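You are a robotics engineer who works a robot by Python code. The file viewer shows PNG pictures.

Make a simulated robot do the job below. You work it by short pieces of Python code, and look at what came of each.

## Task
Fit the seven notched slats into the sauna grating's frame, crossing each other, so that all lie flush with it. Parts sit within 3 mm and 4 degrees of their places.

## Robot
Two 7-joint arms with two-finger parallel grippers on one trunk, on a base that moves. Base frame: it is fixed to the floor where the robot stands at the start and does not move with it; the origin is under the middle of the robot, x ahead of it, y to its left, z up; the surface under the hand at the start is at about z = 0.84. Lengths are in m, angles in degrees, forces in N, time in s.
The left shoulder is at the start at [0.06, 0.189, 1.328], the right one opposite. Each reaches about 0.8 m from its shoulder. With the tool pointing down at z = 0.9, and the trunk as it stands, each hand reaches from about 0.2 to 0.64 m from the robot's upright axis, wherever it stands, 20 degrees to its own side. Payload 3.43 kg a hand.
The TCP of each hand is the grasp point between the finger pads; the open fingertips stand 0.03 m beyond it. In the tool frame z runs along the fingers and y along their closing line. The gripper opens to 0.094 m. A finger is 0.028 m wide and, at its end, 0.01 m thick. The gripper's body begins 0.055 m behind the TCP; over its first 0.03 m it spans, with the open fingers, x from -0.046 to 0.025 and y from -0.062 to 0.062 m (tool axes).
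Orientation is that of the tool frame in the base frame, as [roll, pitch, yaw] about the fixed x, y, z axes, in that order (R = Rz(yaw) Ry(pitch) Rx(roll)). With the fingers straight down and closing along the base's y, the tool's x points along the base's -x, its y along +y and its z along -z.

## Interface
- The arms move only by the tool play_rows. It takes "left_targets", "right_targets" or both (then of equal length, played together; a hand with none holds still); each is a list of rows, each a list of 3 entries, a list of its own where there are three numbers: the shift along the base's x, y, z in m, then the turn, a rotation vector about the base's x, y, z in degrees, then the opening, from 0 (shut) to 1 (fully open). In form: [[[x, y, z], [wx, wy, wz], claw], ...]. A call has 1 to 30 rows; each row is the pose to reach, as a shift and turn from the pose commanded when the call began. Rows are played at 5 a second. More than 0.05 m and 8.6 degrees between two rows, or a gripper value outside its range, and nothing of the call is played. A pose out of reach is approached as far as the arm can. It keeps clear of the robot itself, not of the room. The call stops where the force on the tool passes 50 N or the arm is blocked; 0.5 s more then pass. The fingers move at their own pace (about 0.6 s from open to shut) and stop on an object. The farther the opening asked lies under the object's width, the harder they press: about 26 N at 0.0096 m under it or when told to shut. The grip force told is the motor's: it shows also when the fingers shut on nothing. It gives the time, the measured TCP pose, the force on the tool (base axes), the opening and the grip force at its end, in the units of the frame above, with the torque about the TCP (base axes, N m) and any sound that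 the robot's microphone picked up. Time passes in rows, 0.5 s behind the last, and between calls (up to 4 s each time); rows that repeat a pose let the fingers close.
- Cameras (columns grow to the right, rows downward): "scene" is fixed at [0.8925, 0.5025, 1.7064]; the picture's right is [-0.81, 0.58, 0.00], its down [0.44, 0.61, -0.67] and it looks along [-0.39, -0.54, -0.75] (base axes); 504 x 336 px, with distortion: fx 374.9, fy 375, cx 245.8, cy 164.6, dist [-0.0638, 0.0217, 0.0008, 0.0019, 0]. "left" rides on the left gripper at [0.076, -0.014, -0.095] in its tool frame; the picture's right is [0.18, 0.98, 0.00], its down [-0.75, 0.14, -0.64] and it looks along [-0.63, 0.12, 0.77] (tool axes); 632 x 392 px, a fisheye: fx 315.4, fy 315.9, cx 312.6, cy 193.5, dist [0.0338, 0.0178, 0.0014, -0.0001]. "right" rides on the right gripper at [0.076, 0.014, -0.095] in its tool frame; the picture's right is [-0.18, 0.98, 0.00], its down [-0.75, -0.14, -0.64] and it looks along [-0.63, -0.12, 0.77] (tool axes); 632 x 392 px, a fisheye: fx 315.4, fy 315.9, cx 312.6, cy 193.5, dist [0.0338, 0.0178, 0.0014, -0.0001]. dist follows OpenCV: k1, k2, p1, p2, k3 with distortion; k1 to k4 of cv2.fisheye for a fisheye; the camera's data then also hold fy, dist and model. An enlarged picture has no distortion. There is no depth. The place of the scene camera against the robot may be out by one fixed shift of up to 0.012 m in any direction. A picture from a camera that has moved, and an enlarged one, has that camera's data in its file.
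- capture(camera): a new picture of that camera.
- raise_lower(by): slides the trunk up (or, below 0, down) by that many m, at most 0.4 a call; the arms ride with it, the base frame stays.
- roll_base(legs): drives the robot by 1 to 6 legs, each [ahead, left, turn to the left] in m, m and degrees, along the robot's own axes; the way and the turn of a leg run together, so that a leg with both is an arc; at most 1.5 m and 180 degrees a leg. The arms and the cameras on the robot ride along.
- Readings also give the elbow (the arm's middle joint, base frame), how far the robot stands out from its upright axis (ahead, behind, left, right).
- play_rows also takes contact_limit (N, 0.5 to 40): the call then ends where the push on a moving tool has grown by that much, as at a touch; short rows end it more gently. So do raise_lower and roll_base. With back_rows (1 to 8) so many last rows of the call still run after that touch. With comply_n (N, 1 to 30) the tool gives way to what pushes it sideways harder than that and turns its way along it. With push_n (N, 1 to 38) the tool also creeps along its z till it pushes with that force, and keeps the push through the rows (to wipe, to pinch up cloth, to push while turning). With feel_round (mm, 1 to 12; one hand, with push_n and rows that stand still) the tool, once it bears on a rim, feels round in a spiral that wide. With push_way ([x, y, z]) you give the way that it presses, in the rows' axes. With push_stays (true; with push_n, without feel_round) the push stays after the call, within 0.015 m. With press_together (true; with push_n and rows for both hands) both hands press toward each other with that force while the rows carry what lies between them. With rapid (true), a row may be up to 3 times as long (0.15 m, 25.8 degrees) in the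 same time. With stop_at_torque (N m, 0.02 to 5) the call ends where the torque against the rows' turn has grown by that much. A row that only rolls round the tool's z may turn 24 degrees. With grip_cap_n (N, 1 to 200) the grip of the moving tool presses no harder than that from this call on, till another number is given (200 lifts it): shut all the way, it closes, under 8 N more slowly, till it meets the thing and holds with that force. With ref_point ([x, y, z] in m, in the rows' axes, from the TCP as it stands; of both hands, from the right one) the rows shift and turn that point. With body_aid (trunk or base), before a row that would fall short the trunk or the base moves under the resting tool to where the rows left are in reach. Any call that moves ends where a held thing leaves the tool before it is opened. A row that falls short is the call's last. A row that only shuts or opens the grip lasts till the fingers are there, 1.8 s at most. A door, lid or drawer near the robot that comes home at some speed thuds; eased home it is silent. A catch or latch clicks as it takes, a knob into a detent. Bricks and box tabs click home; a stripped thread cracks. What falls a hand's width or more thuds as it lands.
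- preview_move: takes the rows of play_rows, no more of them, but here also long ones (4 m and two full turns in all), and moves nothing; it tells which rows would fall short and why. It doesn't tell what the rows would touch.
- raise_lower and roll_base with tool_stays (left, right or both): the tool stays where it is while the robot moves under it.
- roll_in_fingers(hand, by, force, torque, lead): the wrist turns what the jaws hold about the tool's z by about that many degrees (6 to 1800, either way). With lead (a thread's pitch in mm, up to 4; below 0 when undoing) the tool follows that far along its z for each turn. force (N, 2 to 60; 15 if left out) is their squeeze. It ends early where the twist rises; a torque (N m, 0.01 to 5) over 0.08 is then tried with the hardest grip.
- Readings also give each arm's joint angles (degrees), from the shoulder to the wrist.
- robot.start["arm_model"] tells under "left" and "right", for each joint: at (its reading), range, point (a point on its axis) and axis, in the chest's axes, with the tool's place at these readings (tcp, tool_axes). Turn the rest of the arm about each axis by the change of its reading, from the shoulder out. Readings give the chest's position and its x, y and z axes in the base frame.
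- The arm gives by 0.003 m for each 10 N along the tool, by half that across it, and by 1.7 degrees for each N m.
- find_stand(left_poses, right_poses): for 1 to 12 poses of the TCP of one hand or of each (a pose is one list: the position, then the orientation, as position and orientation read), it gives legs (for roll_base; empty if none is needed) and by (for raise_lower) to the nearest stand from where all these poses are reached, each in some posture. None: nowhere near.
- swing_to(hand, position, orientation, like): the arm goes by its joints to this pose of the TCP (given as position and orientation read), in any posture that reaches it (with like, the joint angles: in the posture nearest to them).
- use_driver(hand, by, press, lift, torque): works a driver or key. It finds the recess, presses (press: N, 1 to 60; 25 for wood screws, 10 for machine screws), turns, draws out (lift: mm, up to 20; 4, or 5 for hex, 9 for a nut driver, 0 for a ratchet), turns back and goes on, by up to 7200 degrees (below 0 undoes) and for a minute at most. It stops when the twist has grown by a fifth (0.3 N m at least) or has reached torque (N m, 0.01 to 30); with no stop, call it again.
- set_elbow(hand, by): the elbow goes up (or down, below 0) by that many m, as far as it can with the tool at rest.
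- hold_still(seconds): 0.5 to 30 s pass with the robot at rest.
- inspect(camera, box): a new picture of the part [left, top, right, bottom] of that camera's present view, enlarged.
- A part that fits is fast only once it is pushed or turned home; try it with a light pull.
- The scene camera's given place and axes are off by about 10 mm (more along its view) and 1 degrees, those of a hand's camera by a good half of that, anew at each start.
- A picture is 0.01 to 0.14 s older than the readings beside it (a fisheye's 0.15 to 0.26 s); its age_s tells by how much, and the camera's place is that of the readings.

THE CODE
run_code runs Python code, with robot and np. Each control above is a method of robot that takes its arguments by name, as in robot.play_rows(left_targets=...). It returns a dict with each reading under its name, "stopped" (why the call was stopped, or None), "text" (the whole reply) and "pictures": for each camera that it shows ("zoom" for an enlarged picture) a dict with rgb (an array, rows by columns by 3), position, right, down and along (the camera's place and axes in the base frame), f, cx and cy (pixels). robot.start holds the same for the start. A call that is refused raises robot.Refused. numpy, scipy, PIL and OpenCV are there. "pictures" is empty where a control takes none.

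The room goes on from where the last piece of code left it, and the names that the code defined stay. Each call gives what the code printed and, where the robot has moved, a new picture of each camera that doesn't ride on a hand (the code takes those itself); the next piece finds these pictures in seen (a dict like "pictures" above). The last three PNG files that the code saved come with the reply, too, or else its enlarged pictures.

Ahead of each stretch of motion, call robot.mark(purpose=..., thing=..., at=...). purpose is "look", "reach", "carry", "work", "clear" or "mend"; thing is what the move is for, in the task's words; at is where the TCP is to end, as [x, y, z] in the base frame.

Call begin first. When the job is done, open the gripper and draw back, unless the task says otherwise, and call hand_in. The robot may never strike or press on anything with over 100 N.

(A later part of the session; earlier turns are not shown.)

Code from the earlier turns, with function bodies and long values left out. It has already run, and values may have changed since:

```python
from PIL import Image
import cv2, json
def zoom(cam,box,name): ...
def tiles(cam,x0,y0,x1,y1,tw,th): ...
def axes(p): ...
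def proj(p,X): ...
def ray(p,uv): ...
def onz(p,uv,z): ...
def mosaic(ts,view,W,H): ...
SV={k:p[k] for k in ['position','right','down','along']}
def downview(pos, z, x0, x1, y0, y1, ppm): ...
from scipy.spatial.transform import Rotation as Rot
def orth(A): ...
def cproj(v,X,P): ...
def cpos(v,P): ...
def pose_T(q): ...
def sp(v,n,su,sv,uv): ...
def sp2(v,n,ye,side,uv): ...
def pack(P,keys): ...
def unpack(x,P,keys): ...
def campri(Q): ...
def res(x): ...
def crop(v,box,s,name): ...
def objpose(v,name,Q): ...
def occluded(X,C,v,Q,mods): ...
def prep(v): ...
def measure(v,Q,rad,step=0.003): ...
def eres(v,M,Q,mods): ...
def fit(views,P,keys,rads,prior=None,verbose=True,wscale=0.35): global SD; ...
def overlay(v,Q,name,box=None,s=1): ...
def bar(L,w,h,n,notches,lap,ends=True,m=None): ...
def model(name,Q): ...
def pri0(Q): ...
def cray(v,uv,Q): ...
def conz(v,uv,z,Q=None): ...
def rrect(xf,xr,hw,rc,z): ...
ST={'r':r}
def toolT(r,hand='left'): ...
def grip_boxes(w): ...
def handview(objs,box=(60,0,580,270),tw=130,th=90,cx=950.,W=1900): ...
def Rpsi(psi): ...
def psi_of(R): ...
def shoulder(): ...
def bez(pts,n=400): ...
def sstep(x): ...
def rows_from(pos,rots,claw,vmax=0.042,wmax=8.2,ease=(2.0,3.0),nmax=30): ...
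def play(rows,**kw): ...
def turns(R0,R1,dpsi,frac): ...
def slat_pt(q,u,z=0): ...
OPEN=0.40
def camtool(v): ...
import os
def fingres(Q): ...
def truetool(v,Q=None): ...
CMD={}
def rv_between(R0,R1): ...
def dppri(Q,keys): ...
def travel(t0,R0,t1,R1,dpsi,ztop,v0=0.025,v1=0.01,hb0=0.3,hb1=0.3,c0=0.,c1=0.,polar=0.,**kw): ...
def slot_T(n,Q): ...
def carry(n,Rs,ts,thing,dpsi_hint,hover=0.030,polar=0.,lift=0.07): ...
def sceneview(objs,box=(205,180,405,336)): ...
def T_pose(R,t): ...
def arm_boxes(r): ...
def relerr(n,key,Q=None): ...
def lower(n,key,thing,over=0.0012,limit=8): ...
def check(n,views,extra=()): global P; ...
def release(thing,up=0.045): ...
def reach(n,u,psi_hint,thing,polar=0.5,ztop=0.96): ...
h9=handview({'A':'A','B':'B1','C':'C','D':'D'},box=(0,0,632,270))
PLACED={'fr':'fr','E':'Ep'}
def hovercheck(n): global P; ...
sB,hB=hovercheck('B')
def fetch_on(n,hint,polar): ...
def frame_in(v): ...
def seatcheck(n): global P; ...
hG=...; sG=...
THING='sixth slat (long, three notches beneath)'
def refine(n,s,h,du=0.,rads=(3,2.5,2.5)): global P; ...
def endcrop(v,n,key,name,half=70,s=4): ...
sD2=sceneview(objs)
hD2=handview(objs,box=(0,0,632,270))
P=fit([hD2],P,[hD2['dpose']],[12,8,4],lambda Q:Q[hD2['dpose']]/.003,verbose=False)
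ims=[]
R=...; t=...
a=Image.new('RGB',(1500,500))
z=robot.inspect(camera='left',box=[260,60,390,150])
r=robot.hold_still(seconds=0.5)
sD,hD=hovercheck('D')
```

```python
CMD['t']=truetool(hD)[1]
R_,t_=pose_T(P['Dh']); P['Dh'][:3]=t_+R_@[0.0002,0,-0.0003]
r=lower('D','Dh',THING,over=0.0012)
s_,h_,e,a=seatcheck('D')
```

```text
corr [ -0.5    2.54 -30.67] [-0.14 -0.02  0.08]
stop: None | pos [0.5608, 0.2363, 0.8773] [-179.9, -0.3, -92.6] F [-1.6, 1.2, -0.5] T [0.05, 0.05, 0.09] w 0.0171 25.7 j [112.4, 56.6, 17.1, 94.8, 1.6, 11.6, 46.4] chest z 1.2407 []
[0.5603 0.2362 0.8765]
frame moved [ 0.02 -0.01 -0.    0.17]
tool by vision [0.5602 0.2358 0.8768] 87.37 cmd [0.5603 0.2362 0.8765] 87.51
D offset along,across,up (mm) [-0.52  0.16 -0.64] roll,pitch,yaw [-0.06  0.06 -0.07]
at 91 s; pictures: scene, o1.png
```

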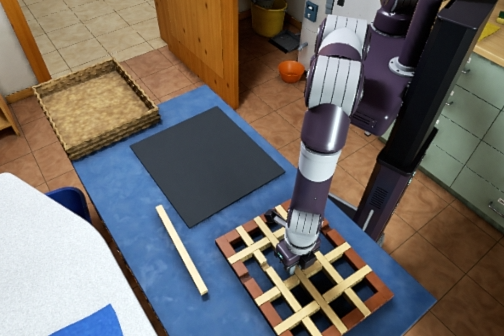

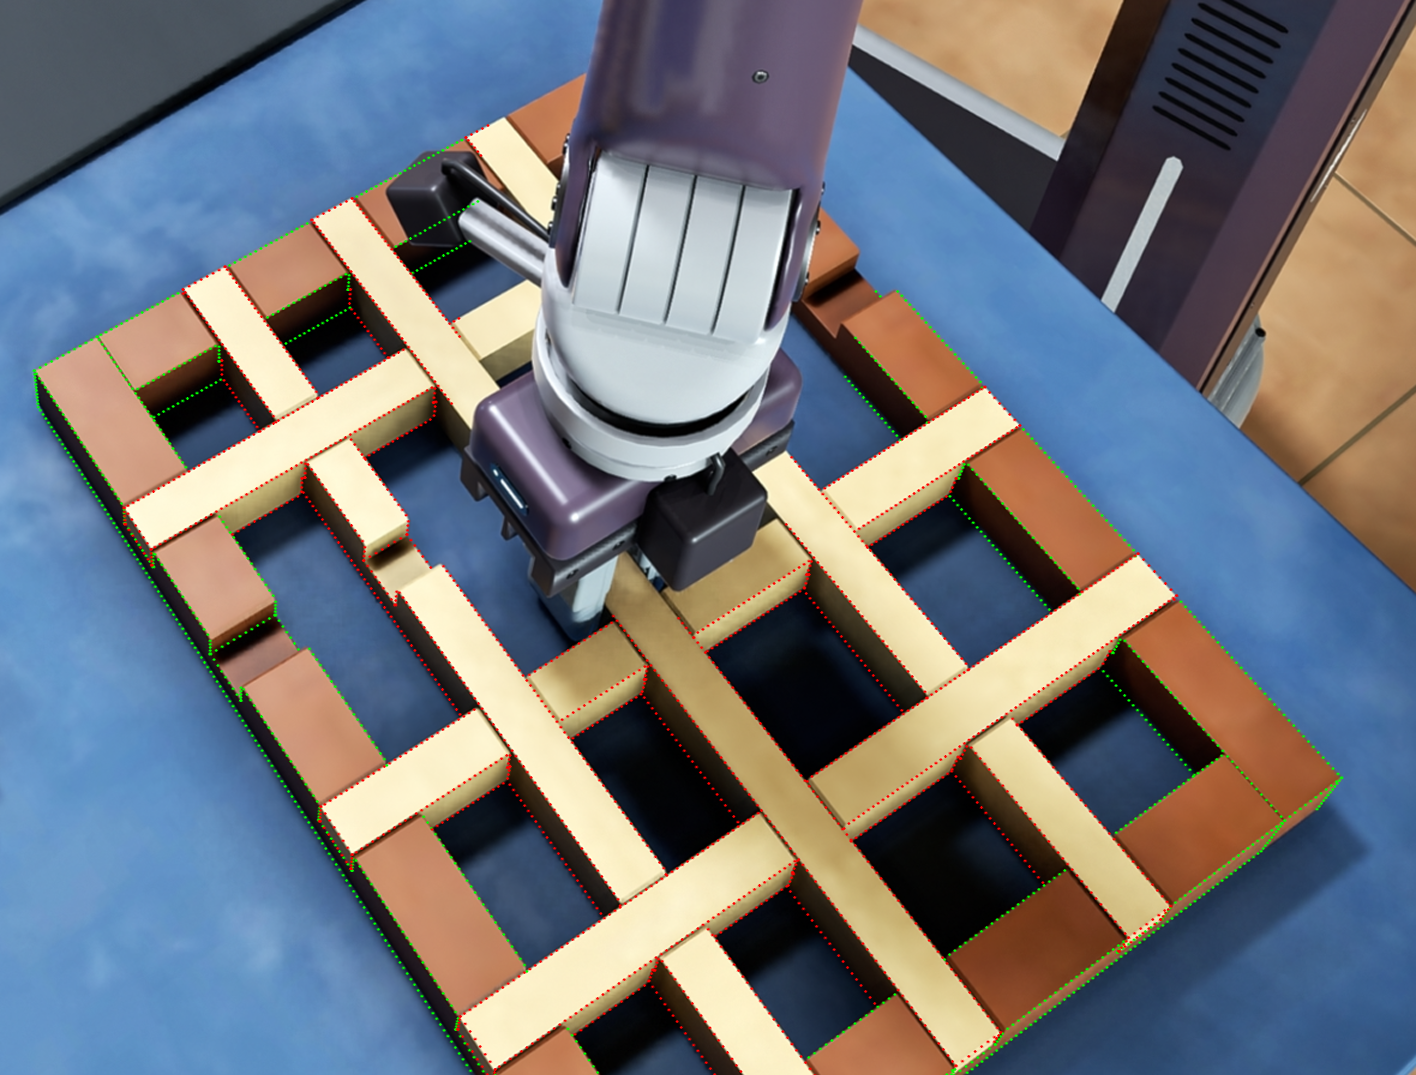

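```python
PLACED['D']='Dp'; CMD['t']=0.5*(truetool(h_)[1]+CMD['t'])
r=release(THING)
THING='seventh slat (short, three notches beneath)'
r=reach('F',-0.020,86,THING,polar=0.0,ztop=0.955)
if r is not None: sF,hF=fetch_on('F',92,0.0)
```

```text
stop: None | pos [0.5601, 0.2349, 0.9224] [-179.9, -0.3, -92.6] F [0.2, 0.3, -0.3] T [0.0, -0.02, 0.02] w 0.0372 0.1 j [112.3, 49.1, 16.4, 99.7, 1.3, 14.9, 46.8] chest z 1.2407 []
14 -1.9 [0.7636 0.0472 0.8754] every row is in reach
stop: None | pos [0.7638, 0.047, 0.8734] [179.8, 0.1, -94.5] F [-0.3, 0.6, -0.1] T [0.01, 0.01, -0.02] w 0.0166 26.0 j [79.1, 74.1, 5.9, 64.2, 0.0, 36.0, 79.3] chest z 1.2413 ['left_mean force: [-0.03, 0.09, -0.23]', 'right_mean force: [0.0, 0.02, -0.03]']
15 91.8 [0.5246 0.2014 0.9082] every row is in reach
stop: None | pos [0.5241, 0.2011, 0.9086] [179.9, -0.1, -2.7] F [-0.1, 0.1, -1.1] T [0.04, 0.01, -0.01] w 0.0166 26.2 j [111.7, 44.1, 25.2, 105.0, 2.0, 5.6, 136.6] chest z 1.2419 []
rad 5 n 1754 med 0.23 | rad 3 n 1745 med 0.23 | rad 2.5 n 1736 med 0.23 | 
frame moved [ 0.      0.     -0.      0.0001] sd [0.0003 0.0002 0.0007 0.0021 0.0054 0.0079]
tool by vision [0.5246 0.2021 0.9082] 177.3 cmd [0.5246 0.2014 0.9082] 177.42
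E offset along,across,up (mm) [-0.15 -0.17 -0.48] roll,pitch,yaw [ 0.13 -0.04 -0.09]
B offset along,across,up (mm) [-0.75  0.48 -0.4 ] roll,pitch,yaw [-0.06  0.   -0.02]
A offset along,across,up (mm) [-0.07 -0.26 -0.5 ] roll,pitch,yaw [ 0.03  0.   -0.12]
G offset along,across,up (mm) [-0.04 -0.01 -0.17] roll,pitch,yaw [-0.12  0.    0.03]
C offset along,across,up (mm) [-0.25 -0.38 -0.47] roll,pitch,yaw [ 0.04 -0.03 -0.03]
D offset along,across,up (mm) [-0.63  0.12 -0.66] roll,pitch,yaw [-0.12  0.12 -0.04]
F offset along,across,up (mm) [-0.48  0.43 31.7 ] roll,pitch,yaw [-0.02  0.05 -0.21]
at 101 s; pictures: scene, o1.png, o2.png
```

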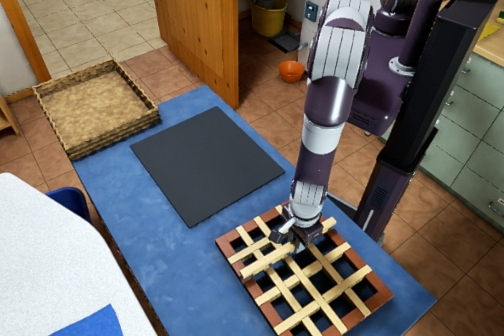

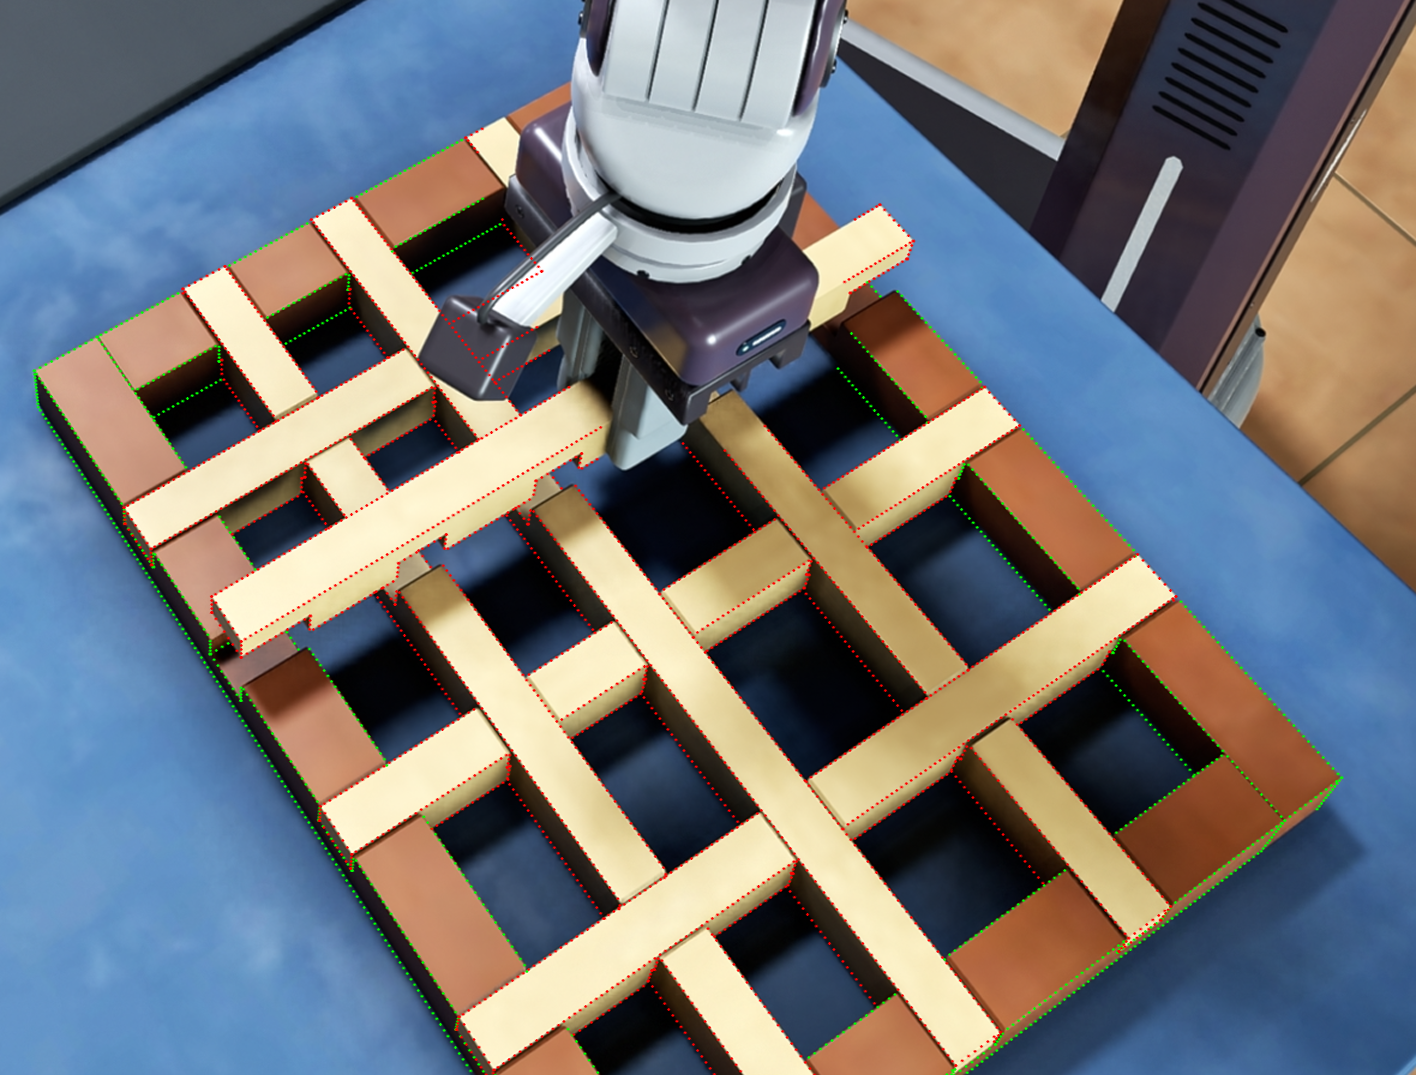

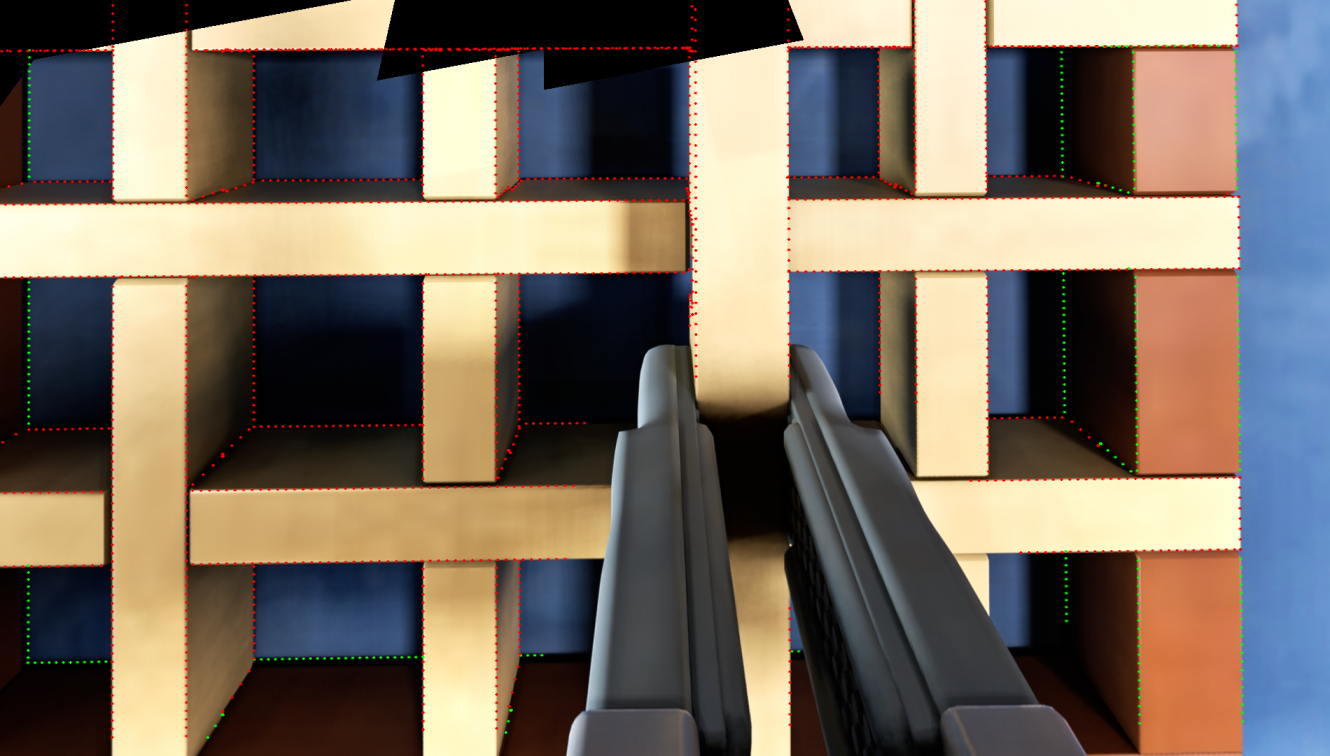

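```python
CMD['t']=truetool(hF)[1]
R_,t_=pose_T(P['Fh']); P['Fh'][:3]=t_+R_@[0.0001,0.0002,-0.0002]
r=lower('F','Fh',THING,over=0.0014)
s_,h_,e,a=seatcheck('F')
```

```text
corr [  0.33  -0.72 -31.51] [ 0.02 -0.05  0.21]
stop: None | pos [0.5247, 0.2016, 0.8759] [179.9, -0.1, -2.6] F [1.8, -1.1, 3.8] T [0.02, 0.04, 0.04] w 0.0166 26.0 j [111.6, 49.7, 26.3, 100.9, 2.9, 3.0, 135.8] chest z 1.2413 []
[0.5249 0.2014 0.8753]
frame moved [-0.   -0.02 -0.   -0.08]
tool by vision [0.5254 0.2014 0.8757] 177.34 cmd [0.5249 0.2014 0.8753] 177.63
F offset along,across,up (mm) [-0.3  -0.24 -1.29] roll,pitch,yaw [-0.06  0.17 -0.12]
at 103 s; pictures: scene, o1.png
```

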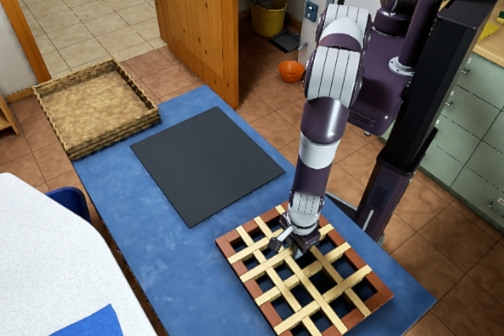

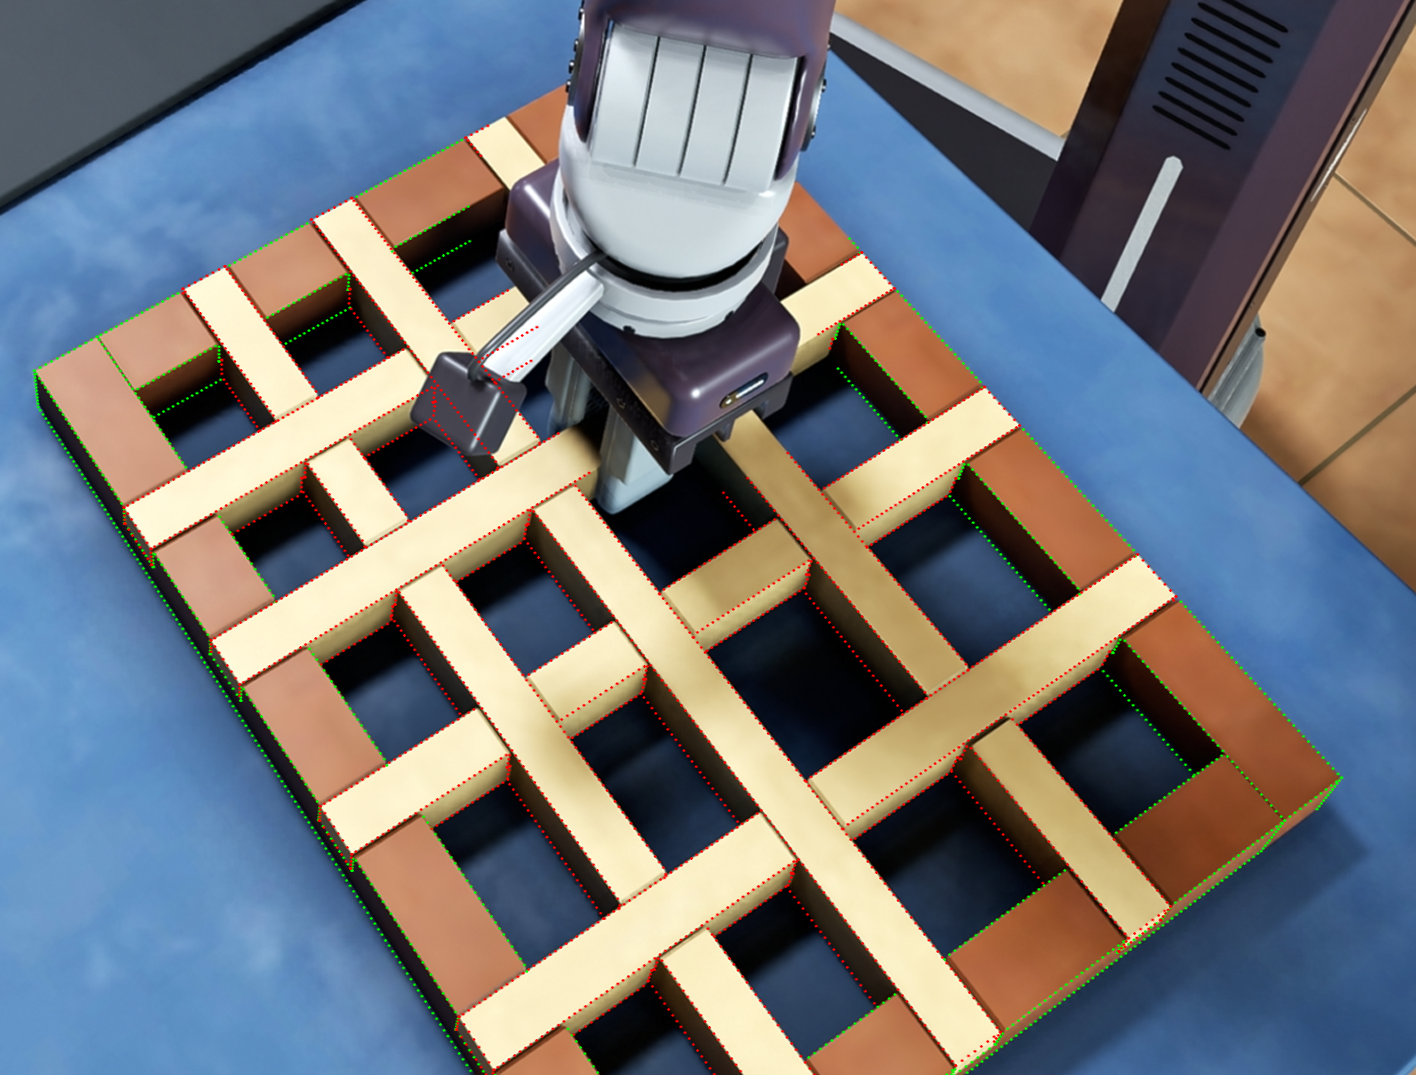

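```python
PLACED['F']='Fp'
path=bez([[0,0,0.004],[0,0,0.12],[0.02,-0.03,0.17],[0.05,-0.13,0.18]]); s=np.linspace(0,1,400)
rows=[[[0,0,0],[0,0,0],OPEN],[[0,0,0.002],[0,0,0],OPEN]]+rows_from(path,Rot.from_rotvec(np.zeros((400,3))),OPEN+(1-OPEN)*sstep((path[:,2]-0.06)/0.11),ease=(1.5,3))
pv=robot.preview_move(left_targets=rows)['text']; print(pv)
assert 'every' in pv
robot.mark(purpose='clear',thing=THING,at=[float(x) for x in CMD['t']+path[-1]])
r=play(rows)
sZ=sceneview(PLACED); hZ=handview(PLACED,box=(0,0,632,270))
P=fit([hZ],P,[hZ['dpose']],[10,6,4],lambda Q:Q[hZ['dpose']]/.003,verbose=False)
pk=list(PLACED.values()); P0={k:P[k].copy() for k in pk}; ks=pk+[hZ['dpose']]
P=fit([sZ,hZ],P,ks,[5,3,2.5],lambda Q:np.concatenate([dppri(Q,ks)]+[(Q[k]-P0[k])/np.array([.003,.003,.0001 if k=='fr' else .003,.01,.01,.02])[:len(P0[k])] for k in pk]))
for k in 'EBAGCDF': relerr(k,k+'p')
print('frame',P['fr'],'start',frame_in(SV))
Image.fromarray(sZ['rgb']).save('o1.png'); Image.fromarray(hZ['rgb']).resize((1330,756)).save('o2.png')
```

```text
every row is in reach
stop: None | pos [0.5756, 0.0698, 1.0566] [-179.8, -0.3, -2.4] F [-0.4, -0.5, -0.1] T [0.01, 0.0, -0.02] w 0.0938 0.1 j [86.8, 19.9, 18.1, 118.3, 0.1, 23.4, 163.7] chest z 1.2412 []
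rad 5 n 2355 med 0.18 | rad 3 n 2337 med 0.18 | rad 2.5 n 2335 med 0.18 | 
E offset along,across,up (mm) [-0.04 -0.01 -0.22] roll,pitch,yaw [-0.07 -0.02 -0.08]
B offset along,across,up (mm) [-0.39  0.37 -0.44] roll,pitch,yaw [-0.21 -0.03 -0.02]
A offset along,across,up (mm) [-0.01 -0.08 -0.24] roll,pitch,yaw [ 0.04  0.05 -0.13]
G offset along,across,up (mm) [-0.01  0.13 -0.11] roll,pitch,yaw [-0.2   0.   -0.01]
C offset along,across,up (mm) [-0.11 -0.25 -0.18] roll,pitch,yaw [-0.11 -0.01 -0.02]
D offset along,across,up (mm) [-0.3   0.44 -1.01] roll,pitch,yaw [-0.54  0.2  -0.05]
F offset along,across,up (mm) [-0.07  0.26 -0.3 ] roll,pitch,yaw [-0.2   0.03 -0.08]
frame [ 0.5467  0.2484  0.8652 -0.0452] start [ 0.5466  0.2477  0.8652 -0.0454]
at 107 s; pictures: scene, o1.png, o2.png
```

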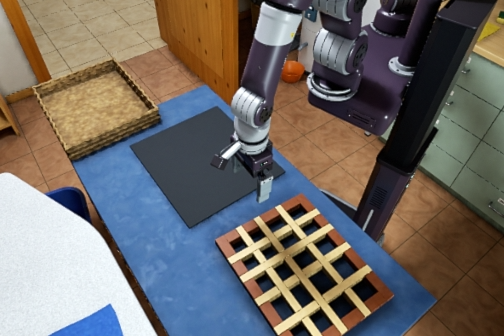

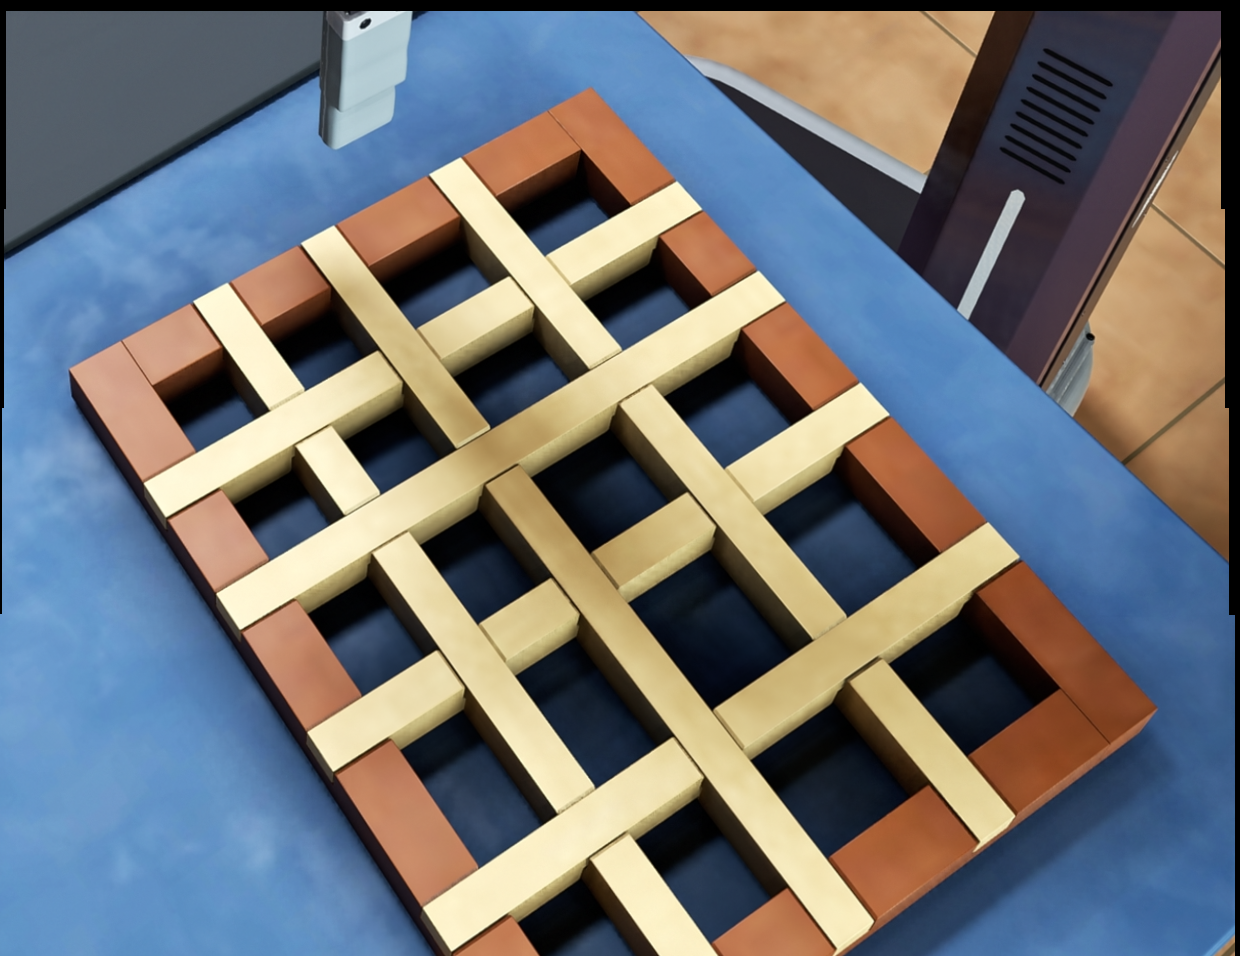

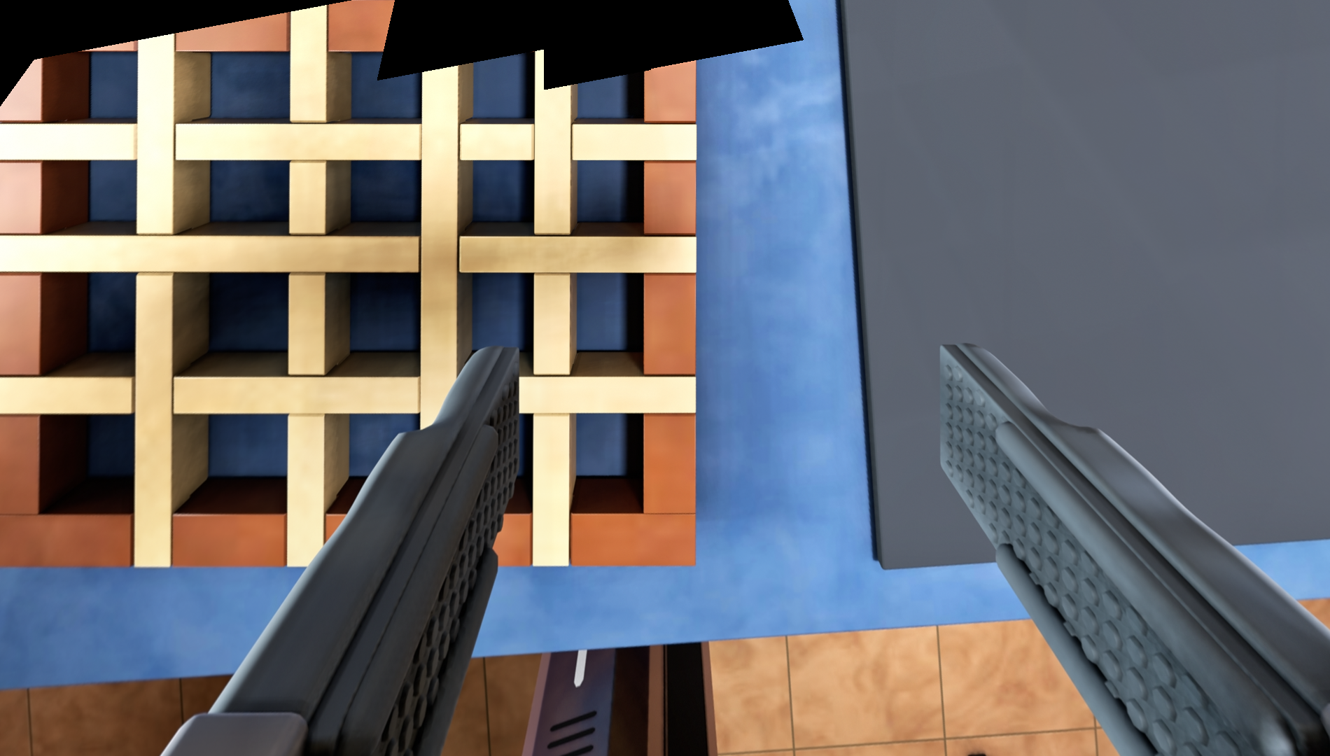

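Request:
hand_in()

```text
Handed in.
```

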